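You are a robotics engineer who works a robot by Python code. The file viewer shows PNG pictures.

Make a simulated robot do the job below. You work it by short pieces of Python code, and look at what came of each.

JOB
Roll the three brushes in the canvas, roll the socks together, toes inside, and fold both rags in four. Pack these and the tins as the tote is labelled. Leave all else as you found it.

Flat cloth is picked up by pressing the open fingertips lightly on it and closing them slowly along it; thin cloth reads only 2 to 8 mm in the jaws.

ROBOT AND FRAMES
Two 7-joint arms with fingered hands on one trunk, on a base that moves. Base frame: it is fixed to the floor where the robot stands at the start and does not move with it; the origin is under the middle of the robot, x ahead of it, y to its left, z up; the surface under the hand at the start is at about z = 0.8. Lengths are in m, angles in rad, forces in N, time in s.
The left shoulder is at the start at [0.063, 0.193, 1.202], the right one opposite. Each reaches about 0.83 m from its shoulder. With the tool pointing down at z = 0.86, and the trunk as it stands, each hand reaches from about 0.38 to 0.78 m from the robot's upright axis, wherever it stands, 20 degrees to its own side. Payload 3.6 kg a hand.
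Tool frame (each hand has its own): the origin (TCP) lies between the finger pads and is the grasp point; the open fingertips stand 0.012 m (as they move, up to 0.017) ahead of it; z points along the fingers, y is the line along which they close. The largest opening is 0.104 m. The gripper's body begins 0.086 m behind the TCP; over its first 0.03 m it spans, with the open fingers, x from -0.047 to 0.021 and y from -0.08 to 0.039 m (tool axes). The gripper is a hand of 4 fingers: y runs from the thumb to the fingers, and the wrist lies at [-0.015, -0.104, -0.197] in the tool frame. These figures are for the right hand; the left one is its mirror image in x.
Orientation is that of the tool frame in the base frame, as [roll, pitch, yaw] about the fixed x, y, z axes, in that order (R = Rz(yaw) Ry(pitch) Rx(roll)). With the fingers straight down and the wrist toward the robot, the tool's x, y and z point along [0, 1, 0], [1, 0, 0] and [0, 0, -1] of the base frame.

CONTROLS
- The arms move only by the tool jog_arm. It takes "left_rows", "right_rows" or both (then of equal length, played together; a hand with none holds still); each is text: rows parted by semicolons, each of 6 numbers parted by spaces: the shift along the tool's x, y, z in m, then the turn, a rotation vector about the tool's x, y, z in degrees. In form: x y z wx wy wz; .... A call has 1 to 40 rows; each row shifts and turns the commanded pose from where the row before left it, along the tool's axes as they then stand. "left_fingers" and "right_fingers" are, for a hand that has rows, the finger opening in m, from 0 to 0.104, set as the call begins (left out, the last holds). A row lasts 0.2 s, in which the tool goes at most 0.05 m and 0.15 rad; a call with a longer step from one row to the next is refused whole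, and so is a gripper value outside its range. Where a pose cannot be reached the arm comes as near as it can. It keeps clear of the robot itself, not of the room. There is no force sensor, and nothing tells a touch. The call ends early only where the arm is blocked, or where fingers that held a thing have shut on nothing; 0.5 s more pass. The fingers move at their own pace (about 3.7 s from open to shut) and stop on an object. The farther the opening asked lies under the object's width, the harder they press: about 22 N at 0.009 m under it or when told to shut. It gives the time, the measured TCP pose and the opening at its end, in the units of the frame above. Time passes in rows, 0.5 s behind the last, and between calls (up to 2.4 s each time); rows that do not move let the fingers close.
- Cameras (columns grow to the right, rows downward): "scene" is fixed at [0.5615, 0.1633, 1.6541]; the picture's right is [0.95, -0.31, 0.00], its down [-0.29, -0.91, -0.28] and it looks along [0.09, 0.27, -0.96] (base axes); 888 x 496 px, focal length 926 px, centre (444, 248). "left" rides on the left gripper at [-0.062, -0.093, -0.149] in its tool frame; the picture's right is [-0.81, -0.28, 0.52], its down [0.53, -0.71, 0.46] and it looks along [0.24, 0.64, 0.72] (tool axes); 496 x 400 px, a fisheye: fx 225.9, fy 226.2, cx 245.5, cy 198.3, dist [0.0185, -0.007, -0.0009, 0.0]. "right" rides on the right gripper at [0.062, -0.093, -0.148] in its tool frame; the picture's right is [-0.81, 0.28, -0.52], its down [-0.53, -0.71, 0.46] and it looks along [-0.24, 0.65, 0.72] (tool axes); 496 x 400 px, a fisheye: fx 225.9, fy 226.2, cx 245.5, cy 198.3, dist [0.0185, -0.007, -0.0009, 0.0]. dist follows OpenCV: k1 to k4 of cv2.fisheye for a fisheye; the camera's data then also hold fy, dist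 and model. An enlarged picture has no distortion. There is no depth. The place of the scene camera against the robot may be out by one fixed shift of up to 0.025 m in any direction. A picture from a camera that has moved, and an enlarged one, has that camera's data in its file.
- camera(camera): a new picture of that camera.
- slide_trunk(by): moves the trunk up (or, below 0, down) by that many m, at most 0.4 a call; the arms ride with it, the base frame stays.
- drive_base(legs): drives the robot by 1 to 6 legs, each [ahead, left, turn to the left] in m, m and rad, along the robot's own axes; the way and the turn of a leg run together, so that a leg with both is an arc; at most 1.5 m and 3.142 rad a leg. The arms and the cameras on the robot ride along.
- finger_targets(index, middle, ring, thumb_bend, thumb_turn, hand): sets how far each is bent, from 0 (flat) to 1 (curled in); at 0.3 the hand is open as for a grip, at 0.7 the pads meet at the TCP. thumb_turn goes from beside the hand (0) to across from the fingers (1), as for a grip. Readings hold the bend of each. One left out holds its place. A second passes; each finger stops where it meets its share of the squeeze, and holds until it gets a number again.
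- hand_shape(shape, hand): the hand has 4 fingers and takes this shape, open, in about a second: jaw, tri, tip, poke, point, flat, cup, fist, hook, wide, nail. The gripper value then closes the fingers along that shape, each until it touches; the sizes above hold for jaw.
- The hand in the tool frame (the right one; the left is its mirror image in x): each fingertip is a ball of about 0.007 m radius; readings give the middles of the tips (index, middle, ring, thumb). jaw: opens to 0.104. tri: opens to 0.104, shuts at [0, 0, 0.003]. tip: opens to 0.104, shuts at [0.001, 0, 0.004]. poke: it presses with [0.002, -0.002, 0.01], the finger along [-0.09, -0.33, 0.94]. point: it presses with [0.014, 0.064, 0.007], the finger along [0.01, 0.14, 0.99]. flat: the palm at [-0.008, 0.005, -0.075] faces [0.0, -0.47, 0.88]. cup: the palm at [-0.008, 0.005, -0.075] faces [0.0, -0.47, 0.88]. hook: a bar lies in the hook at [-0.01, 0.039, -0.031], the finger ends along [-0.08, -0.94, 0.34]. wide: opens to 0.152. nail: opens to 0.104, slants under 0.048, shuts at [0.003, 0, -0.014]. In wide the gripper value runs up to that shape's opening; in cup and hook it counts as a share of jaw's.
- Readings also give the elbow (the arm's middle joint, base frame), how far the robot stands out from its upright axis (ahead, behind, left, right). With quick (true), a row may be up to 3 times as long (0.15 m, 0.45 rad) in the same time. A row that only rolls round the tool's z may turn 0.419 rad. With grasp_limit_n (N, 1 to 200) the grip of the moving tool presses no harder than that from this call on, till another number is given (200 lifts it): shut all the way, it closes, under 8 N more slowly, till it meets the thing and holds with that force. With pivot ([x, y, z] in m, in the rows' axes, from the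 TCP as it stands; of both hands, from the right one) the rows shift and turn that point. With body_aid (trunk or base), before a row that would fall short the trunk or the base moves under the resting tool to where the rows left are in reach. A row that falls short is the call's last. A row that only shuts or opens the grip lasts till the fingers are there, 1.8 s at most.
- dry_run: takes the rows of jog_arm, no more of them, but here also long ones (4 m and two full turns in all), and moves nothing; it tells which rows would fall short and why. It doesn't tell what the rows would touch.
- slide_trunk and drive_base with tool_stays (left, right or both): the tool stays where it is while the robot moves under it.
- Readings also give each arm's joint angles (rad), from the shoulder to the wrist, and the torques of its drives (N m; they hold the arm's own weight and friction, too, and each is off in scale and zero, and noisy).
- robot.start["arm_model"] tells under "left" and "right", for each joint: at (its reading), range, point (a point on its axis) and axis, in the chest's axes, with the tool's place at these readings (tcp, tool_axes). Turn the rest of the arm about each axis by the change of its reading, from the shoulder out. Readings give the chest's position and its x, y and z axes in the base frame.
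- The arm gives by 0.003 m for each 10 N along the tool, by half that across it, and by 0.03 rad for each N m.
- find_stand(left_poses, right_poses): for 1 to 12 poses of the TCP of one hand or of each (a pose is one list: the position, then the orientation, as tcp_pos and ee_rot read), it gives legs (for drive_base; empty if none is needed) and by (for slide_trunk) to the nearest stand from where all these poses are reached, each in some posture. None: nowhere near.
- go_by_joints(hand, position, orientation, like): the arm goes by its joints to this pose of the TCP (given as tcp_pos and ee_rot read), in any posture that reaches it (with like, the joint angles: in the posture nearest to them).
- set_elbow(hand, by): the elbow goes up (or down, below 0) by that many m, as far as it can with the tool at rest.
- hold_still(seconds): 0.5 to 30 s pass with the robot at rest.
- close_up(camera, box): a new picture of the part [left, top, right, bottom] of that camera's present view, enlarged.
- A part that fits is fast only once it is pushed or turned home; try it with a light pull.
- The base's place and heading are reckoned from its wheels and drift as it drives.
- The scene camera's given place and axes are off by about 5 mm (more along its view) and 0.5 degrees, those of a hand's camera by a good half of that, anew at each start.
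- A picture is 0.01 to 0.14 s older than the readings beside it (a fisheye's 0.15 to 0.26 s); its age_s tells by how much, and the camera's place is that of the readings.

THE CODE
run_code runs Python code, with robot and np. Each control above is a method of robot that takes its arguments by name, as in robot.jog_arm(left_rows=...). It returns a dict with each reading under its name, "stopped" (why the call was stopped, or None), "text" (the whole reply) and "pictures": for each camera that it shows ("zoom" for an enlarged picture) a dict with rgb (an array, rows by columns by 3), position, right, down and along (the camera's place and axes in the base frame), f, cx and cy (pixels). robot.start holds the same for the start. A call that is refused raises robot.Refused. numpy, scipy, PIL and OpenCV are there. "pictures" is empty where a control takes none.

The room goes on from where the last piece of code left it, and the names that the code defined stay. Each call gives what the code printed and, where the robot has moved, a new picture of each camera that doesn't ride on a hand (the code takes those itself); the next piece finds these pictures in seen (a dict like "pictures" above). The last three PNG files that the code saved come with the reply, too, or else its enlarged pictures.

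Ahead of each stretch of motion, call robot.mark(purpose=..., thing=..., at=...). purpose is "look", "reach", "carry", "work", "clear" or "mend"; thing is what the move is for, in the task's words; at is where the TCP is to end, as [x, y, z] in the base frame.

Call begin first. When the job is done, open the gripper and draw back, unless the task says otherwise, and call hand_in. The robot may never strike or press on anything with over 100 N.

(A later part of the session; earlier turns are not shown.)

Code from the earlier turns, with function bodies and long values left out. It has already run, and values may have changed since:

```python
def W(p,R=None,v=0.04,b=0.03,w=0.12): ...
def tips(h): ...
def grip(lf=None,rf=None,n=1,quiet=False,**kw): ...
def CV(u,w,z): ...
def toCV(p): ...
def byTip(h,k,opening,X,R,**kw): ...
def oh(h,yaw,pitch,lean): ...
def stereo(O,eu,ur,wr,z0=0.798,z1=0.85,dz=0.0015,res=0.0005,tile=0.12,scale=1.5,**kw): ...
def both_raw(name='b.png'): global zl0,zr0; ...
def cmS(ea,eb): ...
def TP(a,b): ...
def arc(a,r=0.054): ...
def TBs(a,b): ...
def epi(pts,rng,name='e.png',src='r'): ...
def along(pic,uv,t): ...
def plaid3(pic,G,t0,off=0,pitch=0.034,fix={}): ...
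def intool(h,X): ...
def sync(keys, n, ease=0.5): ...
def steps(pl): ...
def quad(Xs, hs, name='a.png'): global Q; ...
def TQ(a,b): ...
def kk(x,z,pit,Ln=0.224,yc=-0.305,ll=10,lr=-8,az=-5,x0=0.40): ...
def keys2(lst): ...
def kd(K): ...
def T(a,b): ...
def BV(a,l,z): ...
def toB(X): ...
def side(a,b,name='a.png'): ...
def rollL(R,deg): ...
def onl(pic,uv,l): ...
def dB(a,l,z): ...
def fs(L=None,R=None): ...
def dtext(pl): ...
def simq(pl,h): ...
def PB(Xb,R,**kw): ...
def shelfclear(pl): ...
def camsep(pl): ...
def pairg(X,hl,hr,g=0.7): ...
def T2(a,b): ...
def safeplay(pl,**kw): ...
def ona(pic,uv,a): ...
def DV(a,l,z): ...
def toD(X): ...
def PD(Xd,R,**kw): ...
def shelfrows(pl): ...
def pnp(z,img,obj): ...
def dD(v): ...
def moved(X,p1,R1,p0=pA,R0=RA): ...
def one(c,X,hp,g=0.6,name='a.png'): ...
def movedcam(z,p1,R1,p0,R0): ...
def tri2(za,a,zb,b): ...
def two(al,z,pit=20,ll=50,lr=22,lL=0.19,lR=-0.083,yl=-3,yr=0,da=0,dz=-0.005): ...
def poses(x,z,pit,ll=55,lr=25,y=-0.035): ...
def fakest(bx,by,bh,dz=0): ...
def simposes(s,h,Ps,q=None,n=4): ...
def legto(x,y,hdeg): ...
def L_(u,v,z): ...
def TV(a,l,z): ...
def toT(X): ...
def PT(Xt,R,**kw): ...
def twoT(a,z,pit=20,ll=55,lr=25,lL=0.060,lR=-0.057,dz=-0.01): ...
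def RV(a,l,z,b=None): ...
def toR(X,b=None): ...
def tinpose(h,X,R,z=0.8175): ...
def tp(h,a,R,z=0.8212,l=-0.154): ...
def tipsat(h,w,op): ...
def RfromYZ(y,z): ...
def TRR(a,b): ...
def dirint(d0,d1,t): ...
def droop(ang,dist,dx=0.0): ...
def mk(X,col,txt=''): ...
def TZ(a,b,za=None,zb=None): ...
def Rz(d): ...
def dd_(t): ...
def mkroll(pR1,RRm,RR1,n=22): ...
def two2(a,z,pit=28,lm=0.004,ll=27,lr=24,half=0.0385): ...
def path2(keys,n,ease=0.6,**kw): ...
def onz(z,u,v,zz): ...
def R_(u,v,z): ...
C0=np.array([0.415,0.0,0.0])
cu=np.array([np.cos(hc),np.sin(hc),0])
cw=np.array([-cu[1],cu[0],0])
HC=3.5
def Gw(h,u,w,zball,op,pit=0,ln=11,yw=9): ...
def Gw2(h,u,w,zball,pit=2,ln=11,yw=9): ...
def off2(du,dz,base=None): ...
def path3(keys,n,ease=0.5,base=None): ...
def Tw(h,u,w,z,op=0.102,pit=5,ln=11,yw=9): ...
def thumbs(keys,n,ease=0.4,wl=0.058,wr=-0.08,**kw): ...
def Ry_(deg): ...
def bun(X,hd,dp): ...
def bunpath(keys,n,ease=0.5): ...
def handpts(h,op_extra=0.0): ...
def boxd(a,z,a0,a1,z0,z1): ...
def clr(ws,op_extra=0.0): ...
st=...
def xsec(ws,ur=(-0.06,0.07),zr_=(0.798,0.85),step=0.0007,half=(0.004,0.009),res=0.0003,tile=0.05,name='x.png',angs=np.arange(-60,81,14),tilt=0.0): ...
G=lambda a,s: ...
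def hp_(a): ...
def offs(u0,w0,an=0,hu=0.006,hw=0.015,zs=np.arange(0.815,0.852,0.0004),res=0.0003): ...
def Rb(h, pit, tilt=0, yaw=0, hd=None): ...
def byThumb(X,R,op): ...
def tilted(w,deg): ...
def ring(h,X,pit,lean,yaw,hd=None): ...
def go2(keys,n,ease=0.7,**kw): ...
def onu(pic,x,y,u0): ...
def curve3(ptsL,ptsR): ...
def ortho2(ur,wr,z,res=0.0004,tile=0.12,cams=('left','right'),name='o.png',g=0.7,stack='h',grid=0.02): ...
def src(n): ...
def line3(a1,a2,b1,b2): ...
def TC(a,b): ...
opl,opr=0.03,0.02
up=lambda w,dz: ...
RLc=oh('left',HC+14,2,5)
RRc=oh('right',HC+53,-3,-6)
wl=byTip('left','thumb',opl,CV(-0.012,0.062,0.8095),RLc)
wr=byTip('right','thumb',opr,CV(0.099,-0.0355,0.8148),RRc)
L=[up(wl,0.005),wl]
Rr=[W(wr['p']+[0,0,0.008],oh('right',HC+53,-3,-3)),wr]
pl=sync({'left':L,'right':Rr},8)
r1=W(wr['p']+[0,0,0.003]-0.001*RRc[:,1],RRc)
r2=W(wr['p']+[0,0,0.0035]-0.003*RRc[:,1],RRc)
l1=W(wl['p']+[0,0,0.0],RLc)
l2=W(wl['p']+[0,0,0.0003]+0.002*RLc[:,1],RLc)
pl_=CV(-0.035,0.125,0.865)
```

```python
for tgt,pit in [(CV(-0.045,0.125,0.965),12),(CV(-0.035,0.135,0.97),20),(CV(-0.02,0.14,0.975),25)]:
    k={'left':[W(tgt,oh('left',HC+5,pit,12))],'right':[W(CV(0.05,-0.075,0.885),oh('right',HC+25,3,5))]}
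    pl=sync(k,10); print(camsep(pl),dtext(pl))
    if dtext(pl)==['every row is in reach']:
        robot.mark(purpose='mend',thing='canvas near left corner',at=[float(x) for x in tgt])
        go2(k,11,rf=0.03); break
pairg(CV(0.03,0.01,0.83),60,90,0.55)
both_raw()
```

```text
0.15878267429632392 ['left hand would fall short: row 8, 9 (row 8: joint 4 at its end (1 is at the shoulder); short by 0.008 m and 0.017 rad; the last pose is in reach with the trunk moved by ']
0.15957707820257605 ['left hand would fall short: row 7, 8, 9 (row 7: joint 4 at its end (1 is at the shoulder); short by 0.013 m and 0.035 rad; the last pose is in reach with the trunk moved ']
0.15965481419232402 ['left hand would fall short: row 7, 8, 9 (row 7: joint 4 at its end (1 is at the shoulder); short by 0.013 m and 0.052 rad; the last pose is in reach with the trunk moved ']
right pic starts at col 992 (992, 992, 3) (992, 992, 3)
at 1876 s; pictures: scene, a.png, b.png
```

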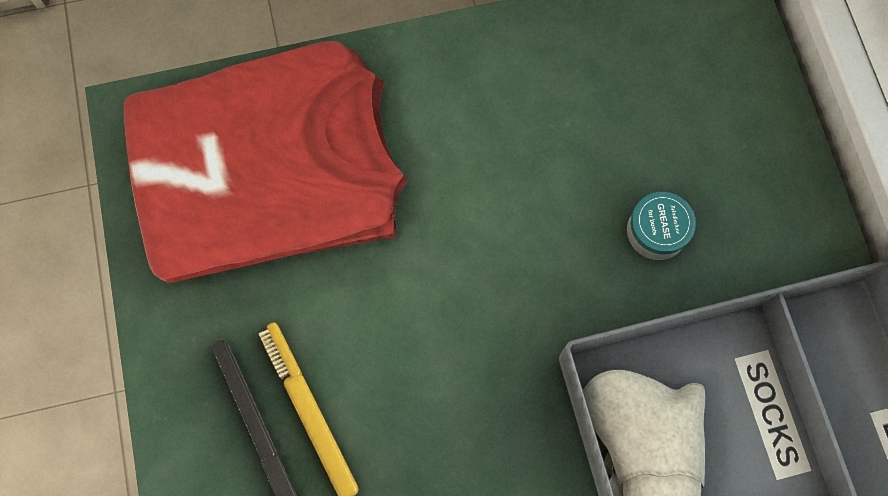

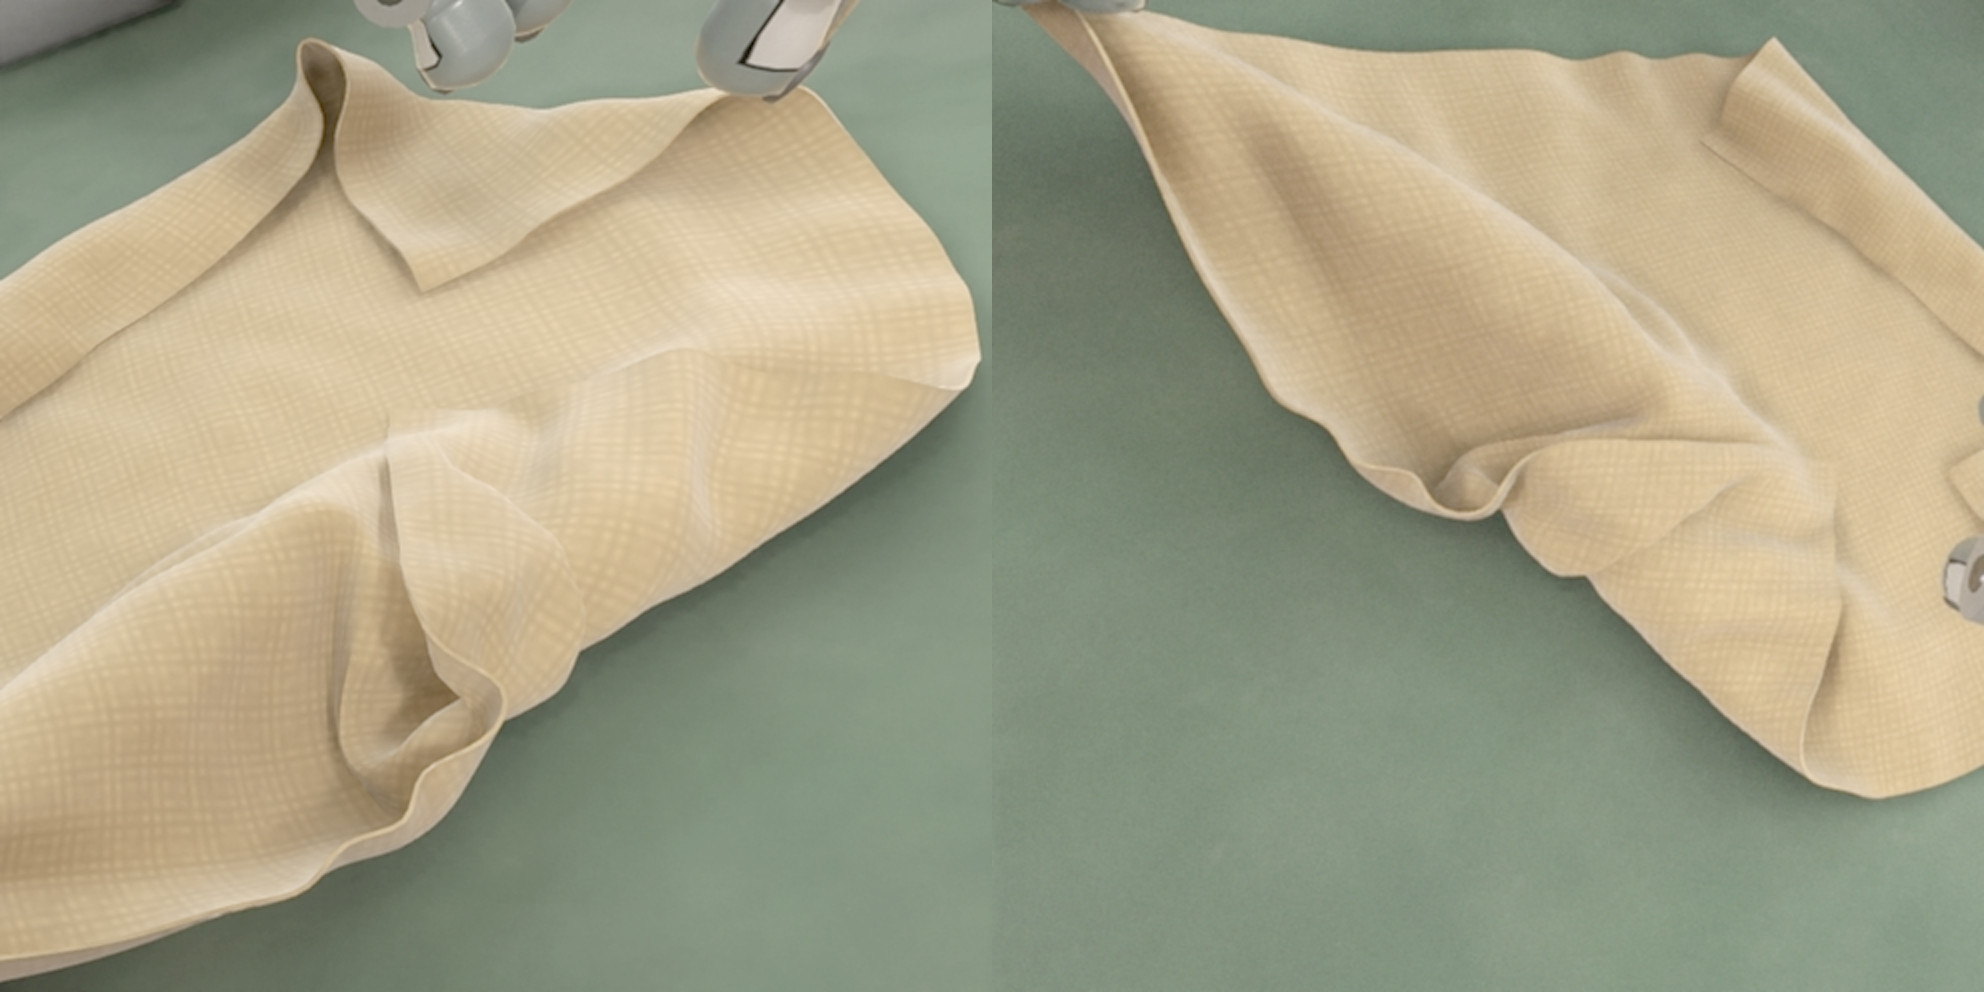

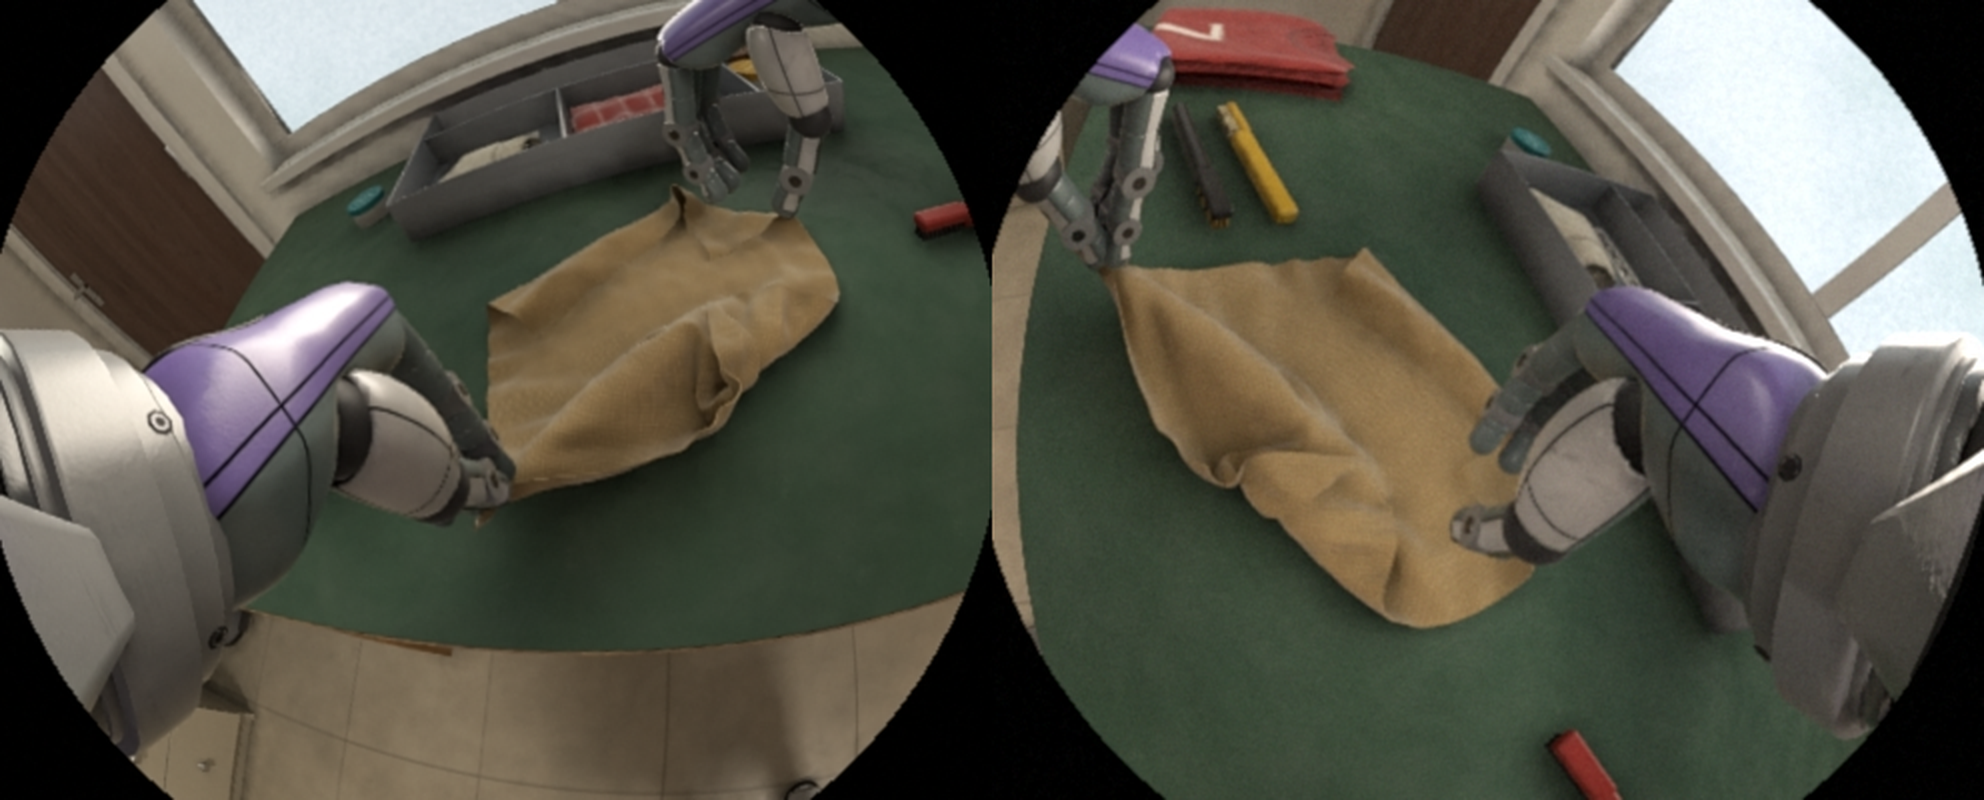

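```python
print('corner');TC((388,418),(1833,463))
print('hem kink');TC((435,640),(1535,450))
print('far-right tip (base level)');TC((423,290),(1948,463))
pairg(CV(0.06,-0.012,0.815),24,34,0.8)
```

```text
corner
[ 0.087  -0.0091  0.8007] [0.0001 0.0001]
hem kink
[0.0099 0.0136 0.8318] [0.002 0.002]
far-right tip (base level)
[ 0.1175 -0.0265  0.8049] [0.0015 0.0015]
right pic starts at col 992 (992, 992, 3) (992, 992, 3)
at 1876 s; pictures: a.png
```

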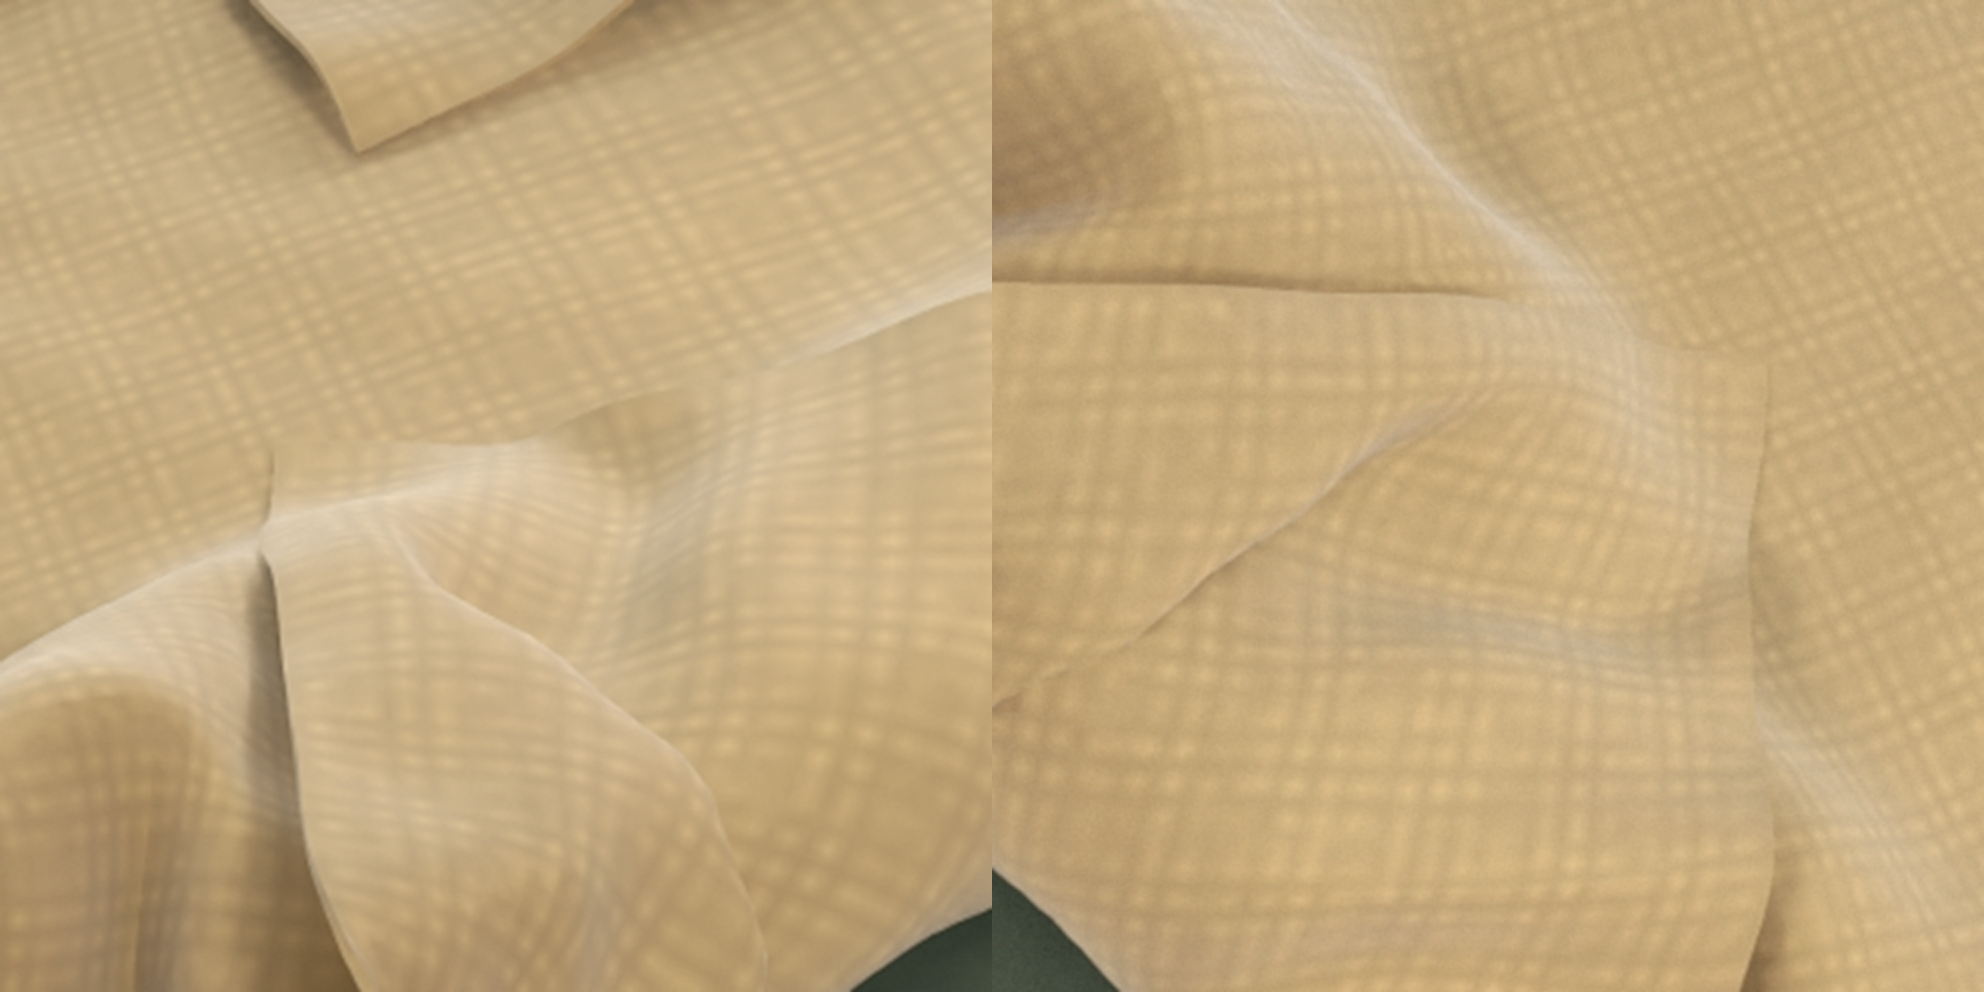

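```python
print('tip');TC((275,452),(1772,362))
print('crest');TC((262,548),(1510,302))
print('hem',line3((272,590),(312,870),(1490,296),(1000,283)))
print('pleat');TC((432,588),(1385,447)); TC((690,765),(1145,635))
print('edge');TC((545,440),(1750,560))
pairg(CV(0.035,0.0,0.82),40,55,0.8)
r=stereo(C0,cu,(-0.02,0.11),(-0.08,0.06),0.799,0.845,0.001,res=0.0003,scale=2)
```

```text
tip
[ 0.0894 -0.01    0.7999] [0.0001 0.0001]
crest
[ 0.0639 -0.0001  0.8166] [0.0001 0.0001]
hem (array([[0.0545, 0.0024, 0.822 ],
       [0.0179, 0.0133, 0.8359]]), np.float64(27.37081168081274))
pleat
[ 0.0492 -0.007   0.8215] [0.0009 0.0009]
[ 0.0277 -0.0132  0.8221] [0.0005 0.0005]
edge
[ 0.0765 -0.0251  0.8043] [0.0004 0.0004]
right pic starts at col 992 (992, 992, 3) (992, 992, 3)
at 1876 s; pictures: a.png, h.png
```

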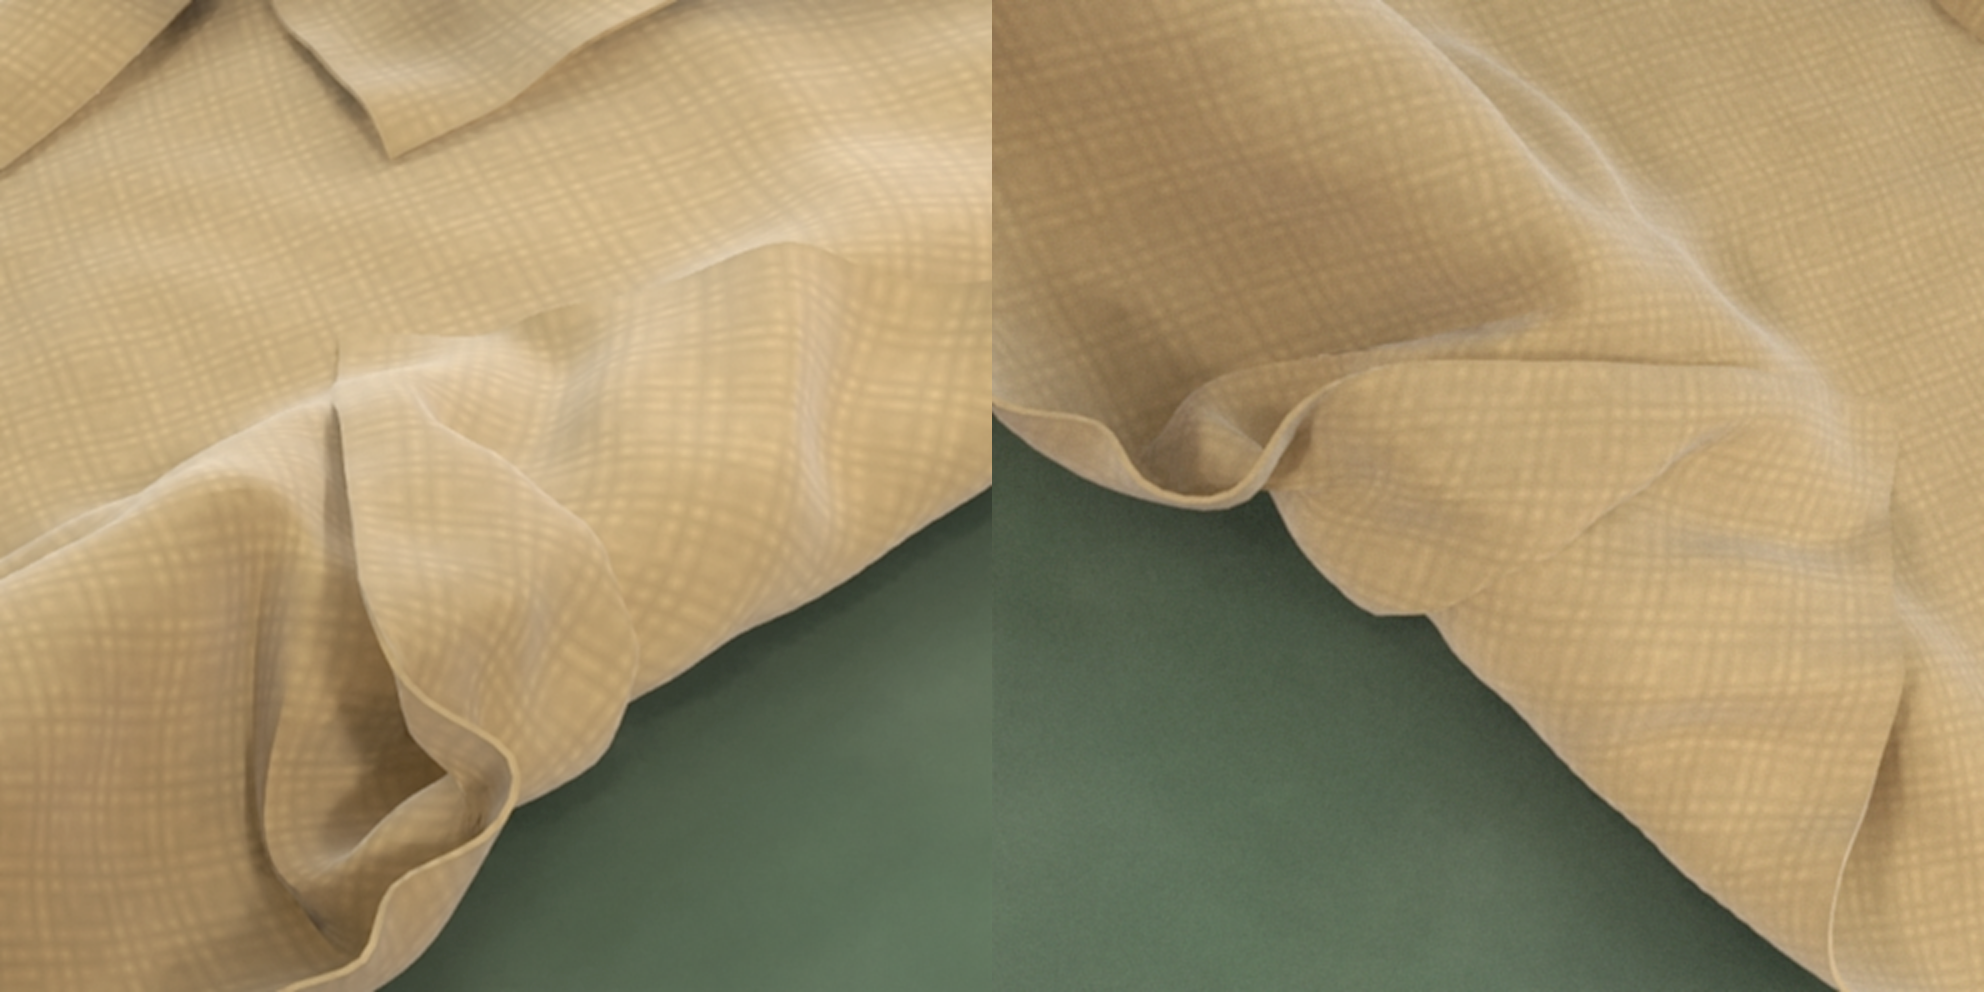

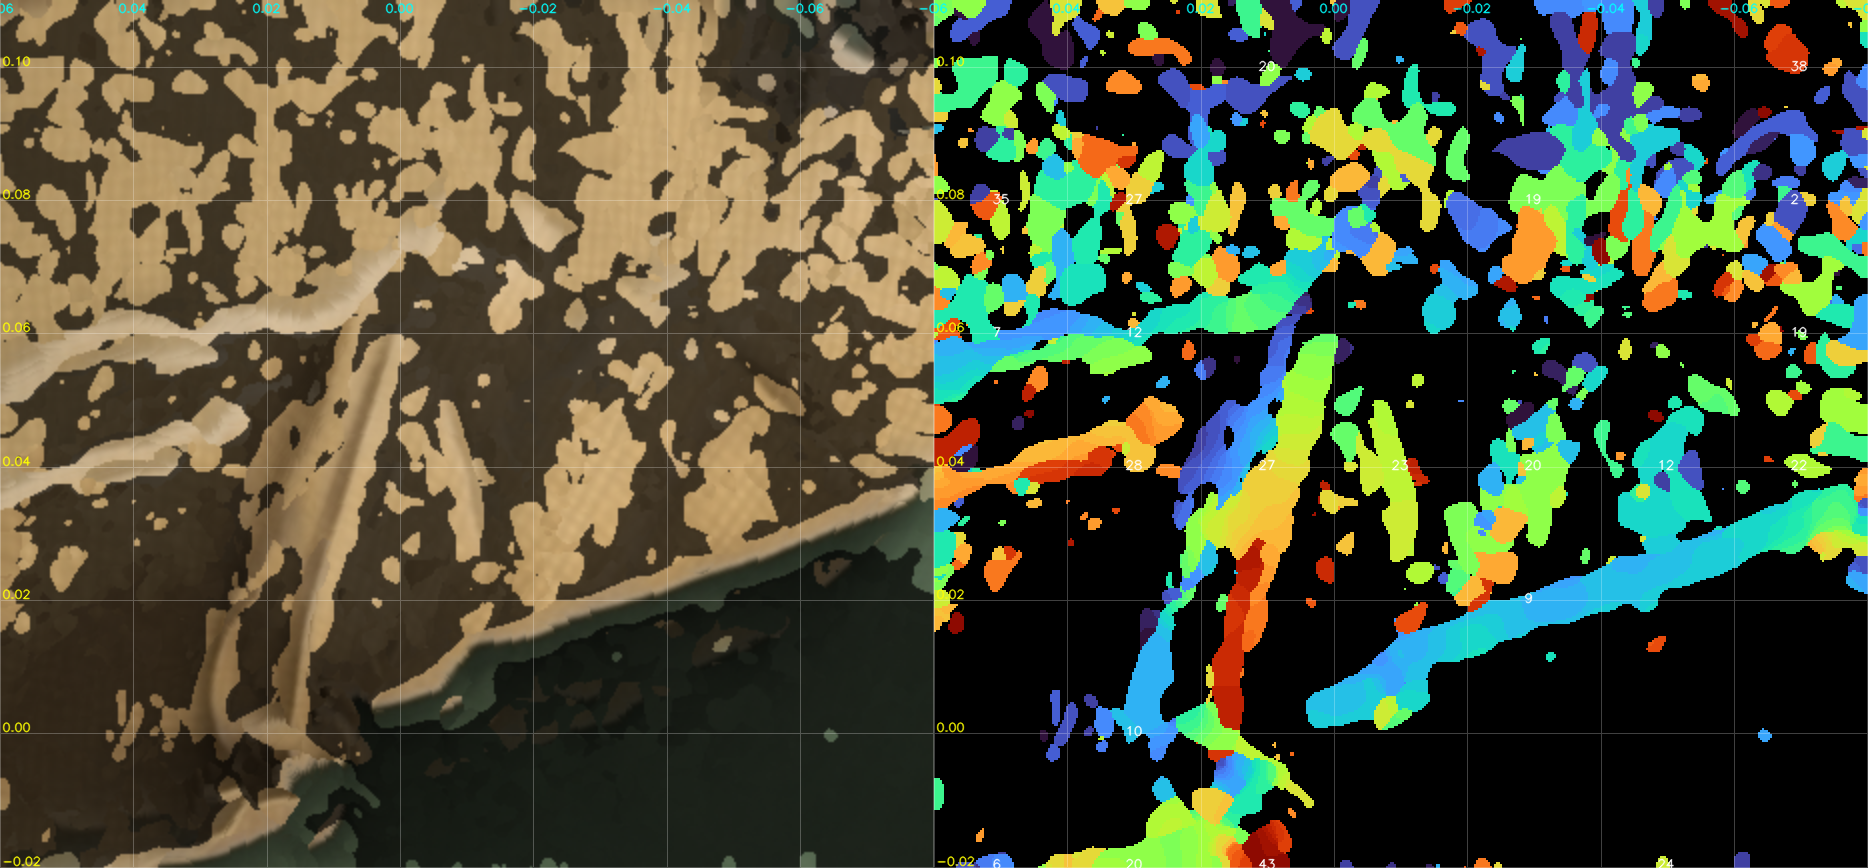

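```python
RRc=oh('right',HC+12,0,-3); opr=0.046
wr=byTip('right','thumb',opr,CV(0.044,-0.014,0.8138),RRc)
print(np.round([toCV(t) for t in tipsat('right',wr,opr)],4))
Lw=W(CV(-0.03,0.135,0.85),oh('left',HC+5,3,16))
k={'left':[W(CV(-0.033,0.13,0.86),oh('left',HC+9,3,12)),Lw,Lw],'right':[W(wr['p']+[0,-0.008,0.035],oh('right',HC+20,0,0)),up(wr,0.014),wr]}
pl=sync(k,12); print(camsep(pl),dtext(pl))
if camsep(pl)>0.06:
    robot.mark(purpose='mend',thing='canvas near right corner',at=[float(x) for x in wr['p']])
    go2(k,12,rf=opr)
    print(np.round([toCV(t) for t in tips('right')],4))
pairg(CV(0.07,-0.012,0.815),32,50,0.7)
```

```text
[[ 0.1024  0.0045  0.8125]
 [ 0.106  -0.0121  0.8134]
 [ 0.1094 -0.0285  0.8183]
 [ 0.044  -0.014   0.8138]]
0.11931095054636826 ['every row is in reach']
left: p=[0.3767 0.1323 0.8495] err=[-0.1 -0.6 -0.5]mm 0.2deg open=0.0 q=[ 1.11  0.96 -0.82  2.33  0.53 -1.32  1.3 ]
right: p=[ 0.4882 -0.0028  0.8166] err=[-0.9  0.2 -0.2]mm 0.4deg open=0.0439 q=[ 1.47  0.35 -1.1   1.69  0.46 -1.43  0.85]
t 1878.7 stopped None chest [-0.025, -0.0263, 1.1398] base [-0.0833, -0.0304, 0.05]
[[ 0.1012  0.0045  0.8128]
 [ 0.1046 -0.0117  0.8132]
 [ 0.109  -0.0281  0.817 ]
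 [ 0.0431 -0.0142  0.8138]]
right pic starts at col 992 (992, 992, 3) (992, 992, 3)
at 1879 s; pictures: scene, a.png
```

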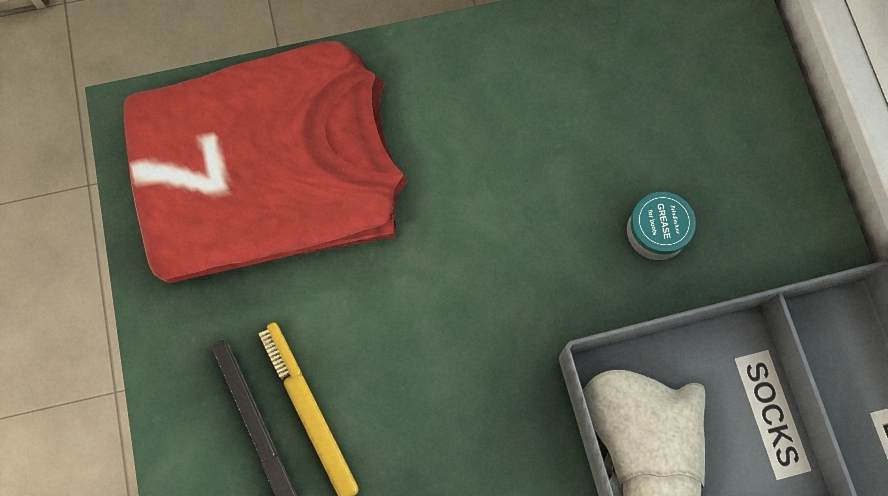

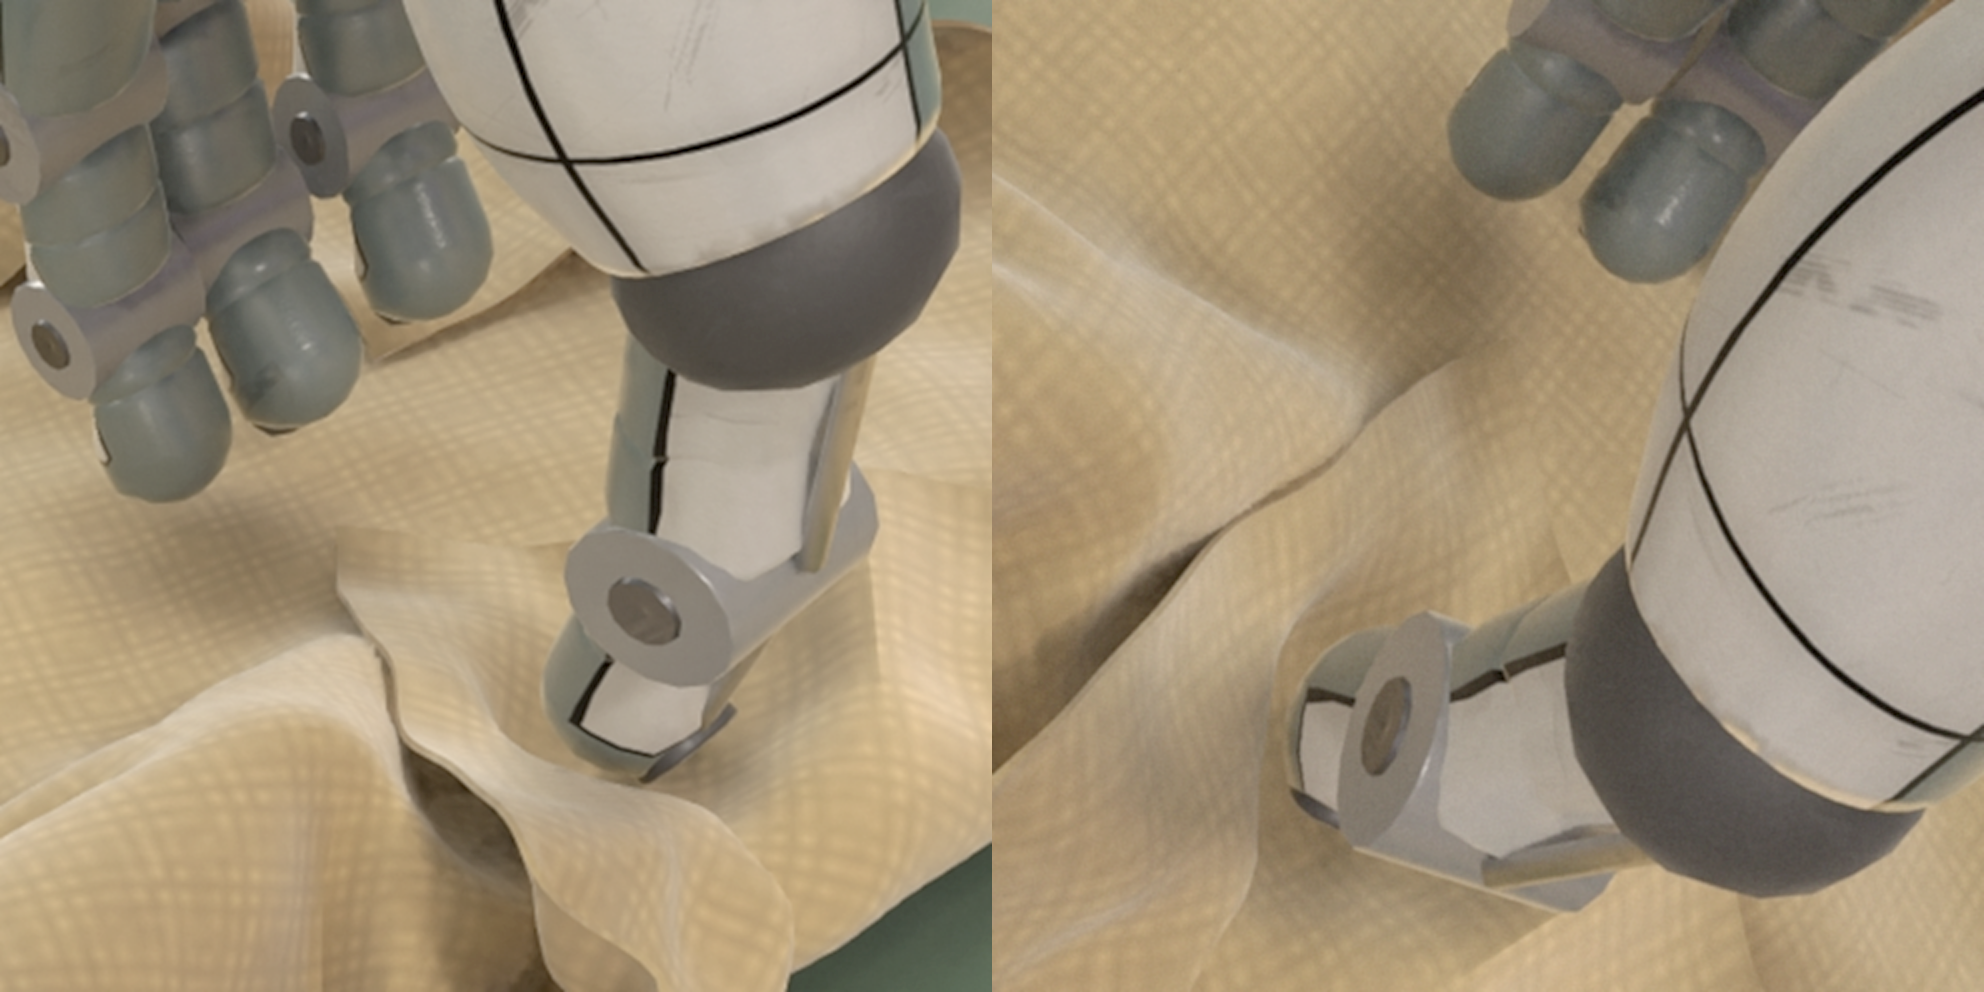

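```python
RRc=oh('right',HC+5,0,-9); opr=0.026
wr=byTip('right','thumb',opr,CV(0.0405,-0.020,0.8118),RRc)
print(np.round([toCV(t) for t in tipsat('right',wr,opr)],4))
robot.mark(purpose='mend',thing='canvas near right corner',at=[float(x) for x in wr['p']])
k={'right':[up(wr,0.005),up(wr,0.004),wr]}
print(camsep(sync(k,7)))
go2(k,7,0.2,rf=opr)
print(np.round([toCV(t) for t in tips('right')],4))
pairg(CV(0.065,-0.012,0.812),32,50,0.7)
```

```text
[[ 0.0808 -0.0107  0.8099]
 [ 0.0823 -0.0274  0.8125]
 [ 0.0837 -0.0435  0.8191]
 [ 0.0405 -0.02    0.8118]]
0.11394033250151366
left: p=[0.3767 0.1323 0.8496] err=[-0.1 -0.6 -0.4]mm 0.2deg open=0.0 q=[ 1.11  0.96 -0.82  2.33  0.53 -1.32  1.3 ]
right: p=[ 0.476  -0.0134  0.8142] err=[-0.9  0.6 -0.6]mm 0.4deg open=0.0254 q=[ 1.49  0.32 -1.17  1.72  0.36 -1.59  0.97]
t 1880.5 stopped None chest [-0.025, -0.0262, 1.1398] base [-0.0833, -0.0304, 0.05]
[[ 0.079  -0.0094  0.8098]
 [ 0.0806 -0.0265  0.8124]
 [ 0.0826 -0.0431  0.8175]
 [ 0.0393 -0.0197  0.8122]]
right pic starts at col 992 (992, 992, 3) (992, 992, 3)
at 1881 s; pictures: scene, a.png
```

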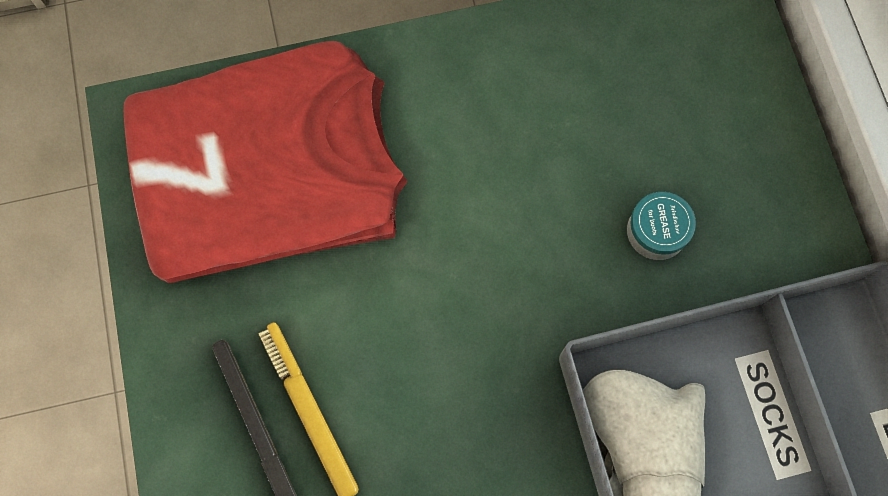

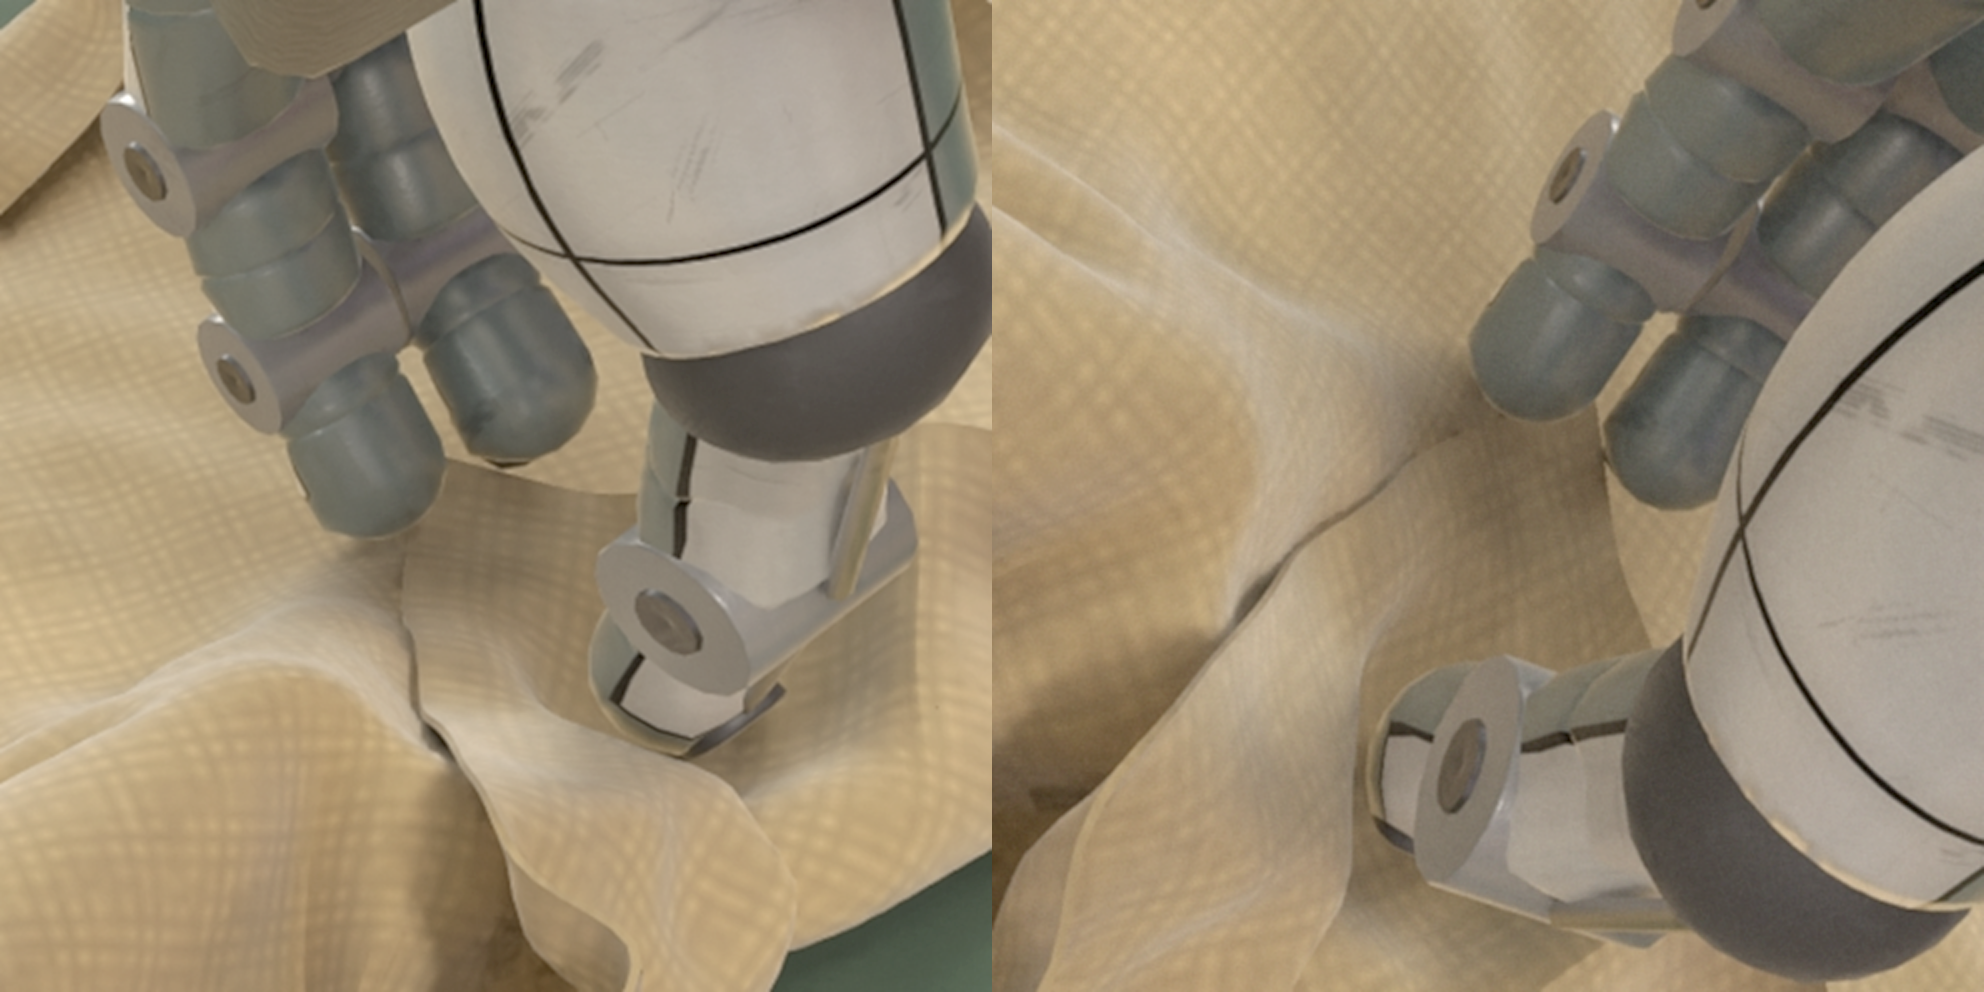

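```python
RRc=oh('right',HC-5,1,-7); opr=0.022
wr=byTip('right','thumb',opr,CV(0.0405,-0.020,0.8102),RRc)
print(np.round([toCV(t) for t in tipsat('right',wr,opr)],4))
robot.mark(purpose='mend',thing='canvas near right corner',at=[float(x) for x in wr['p']])
go2({'right':[up(wr,0.0025),wr]},5,0.2,rf=opr)
print(np.round([toCV(t) for t in tips('right')],4))
pairg(CV(0.062,-0.016,0.812),30,48,0.7); import shutil; shutil.copy('a.png','b.png')
grip(rf=0.0,n=2,grasp_limit_n=7,quiet=True)
print(np.round([toCV(t) for t in tips('right')],4))
try: go2({'right':[W(wr['p']+[0,0,0.012]-0.002*cu,RRc),W(wr['p']+[0,0,0.03]-0.012*cu-0.004*cw,RRc)]},6,rf=0.0,grasp_limit_n=15)
except Exception as e: print(e)
pairg(CV(0.052,-0.02,0.825),42,60,0.7)
```

```text
[[ 0.0779 -0.0174  0.8091]
 [ 0.0764 -0.0342  0.8112]
 [ 0.0749 -0.0505  0.8172]
 [ 0.0405 -0.02    0.8102]]
left: p=[0.3767 0.1323 0.8496] err=[-0.1 -0.6 -0.4]mm 0.2deg open=0.0 q=[ 1.11  0.96 -0.82  2.33  0.53 -1.32  1.3 ]
right: p=[ 0.4743 -0.0172  0.8131] err=[-0.8  0.4 -0.4]mm 0.3deg open=0.0233 q=[ 1.46  0.29 -1.14  1.71  0.29 -1.68  1.11]
t 1881.8 stopped None chest [-0.0251, -0.0262, 1.1398] base [-0.0833, -0.0304, 0.05]
[[ 0.0764 -0.0167  0.8086]
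 [ 0.075  -0.034   0.811 ]
 [ 0.0738 -0.0504  0.8161]
 [ 0.0408 -0.019   0.8112]]
right pic starts at col 992 (992, 992, 3) (992, 992, 3)
[[ 0.0617 -0.0154  0.8085]
 [ 0.0562 -0.0332  0.8109]
 [ 0.0546 -0.0482  0.8164]
 [ 0.0544 -0.0213  0.8107]]
left: p=[0.3767 0.1323 0.8495] err=[-0.1 -0.6 -0.5]mm 0.2deg open=0.0 q=[ 1.11  0.96 -0.82  2.33  0.53 -1.32  1.3 ]
right: p=[ 0.4622 -0.0224  0.843 ] err=[-1.2 -0.1 -0.5]mm 0.3deg open=0.0 q=[ 1.48  0.3  -1.11  1.8   0.32 -1.78  1.1 ]
t 1885.8 stopped None chest [-0.025, -0.0262, 1.1398] base [-0.0833, -0.0304, 0.05]
right pic starts at col 992 (992, 992, 3) (992, 992, 3)
at 1886 s; pictures: scene, b.png, a.png
```

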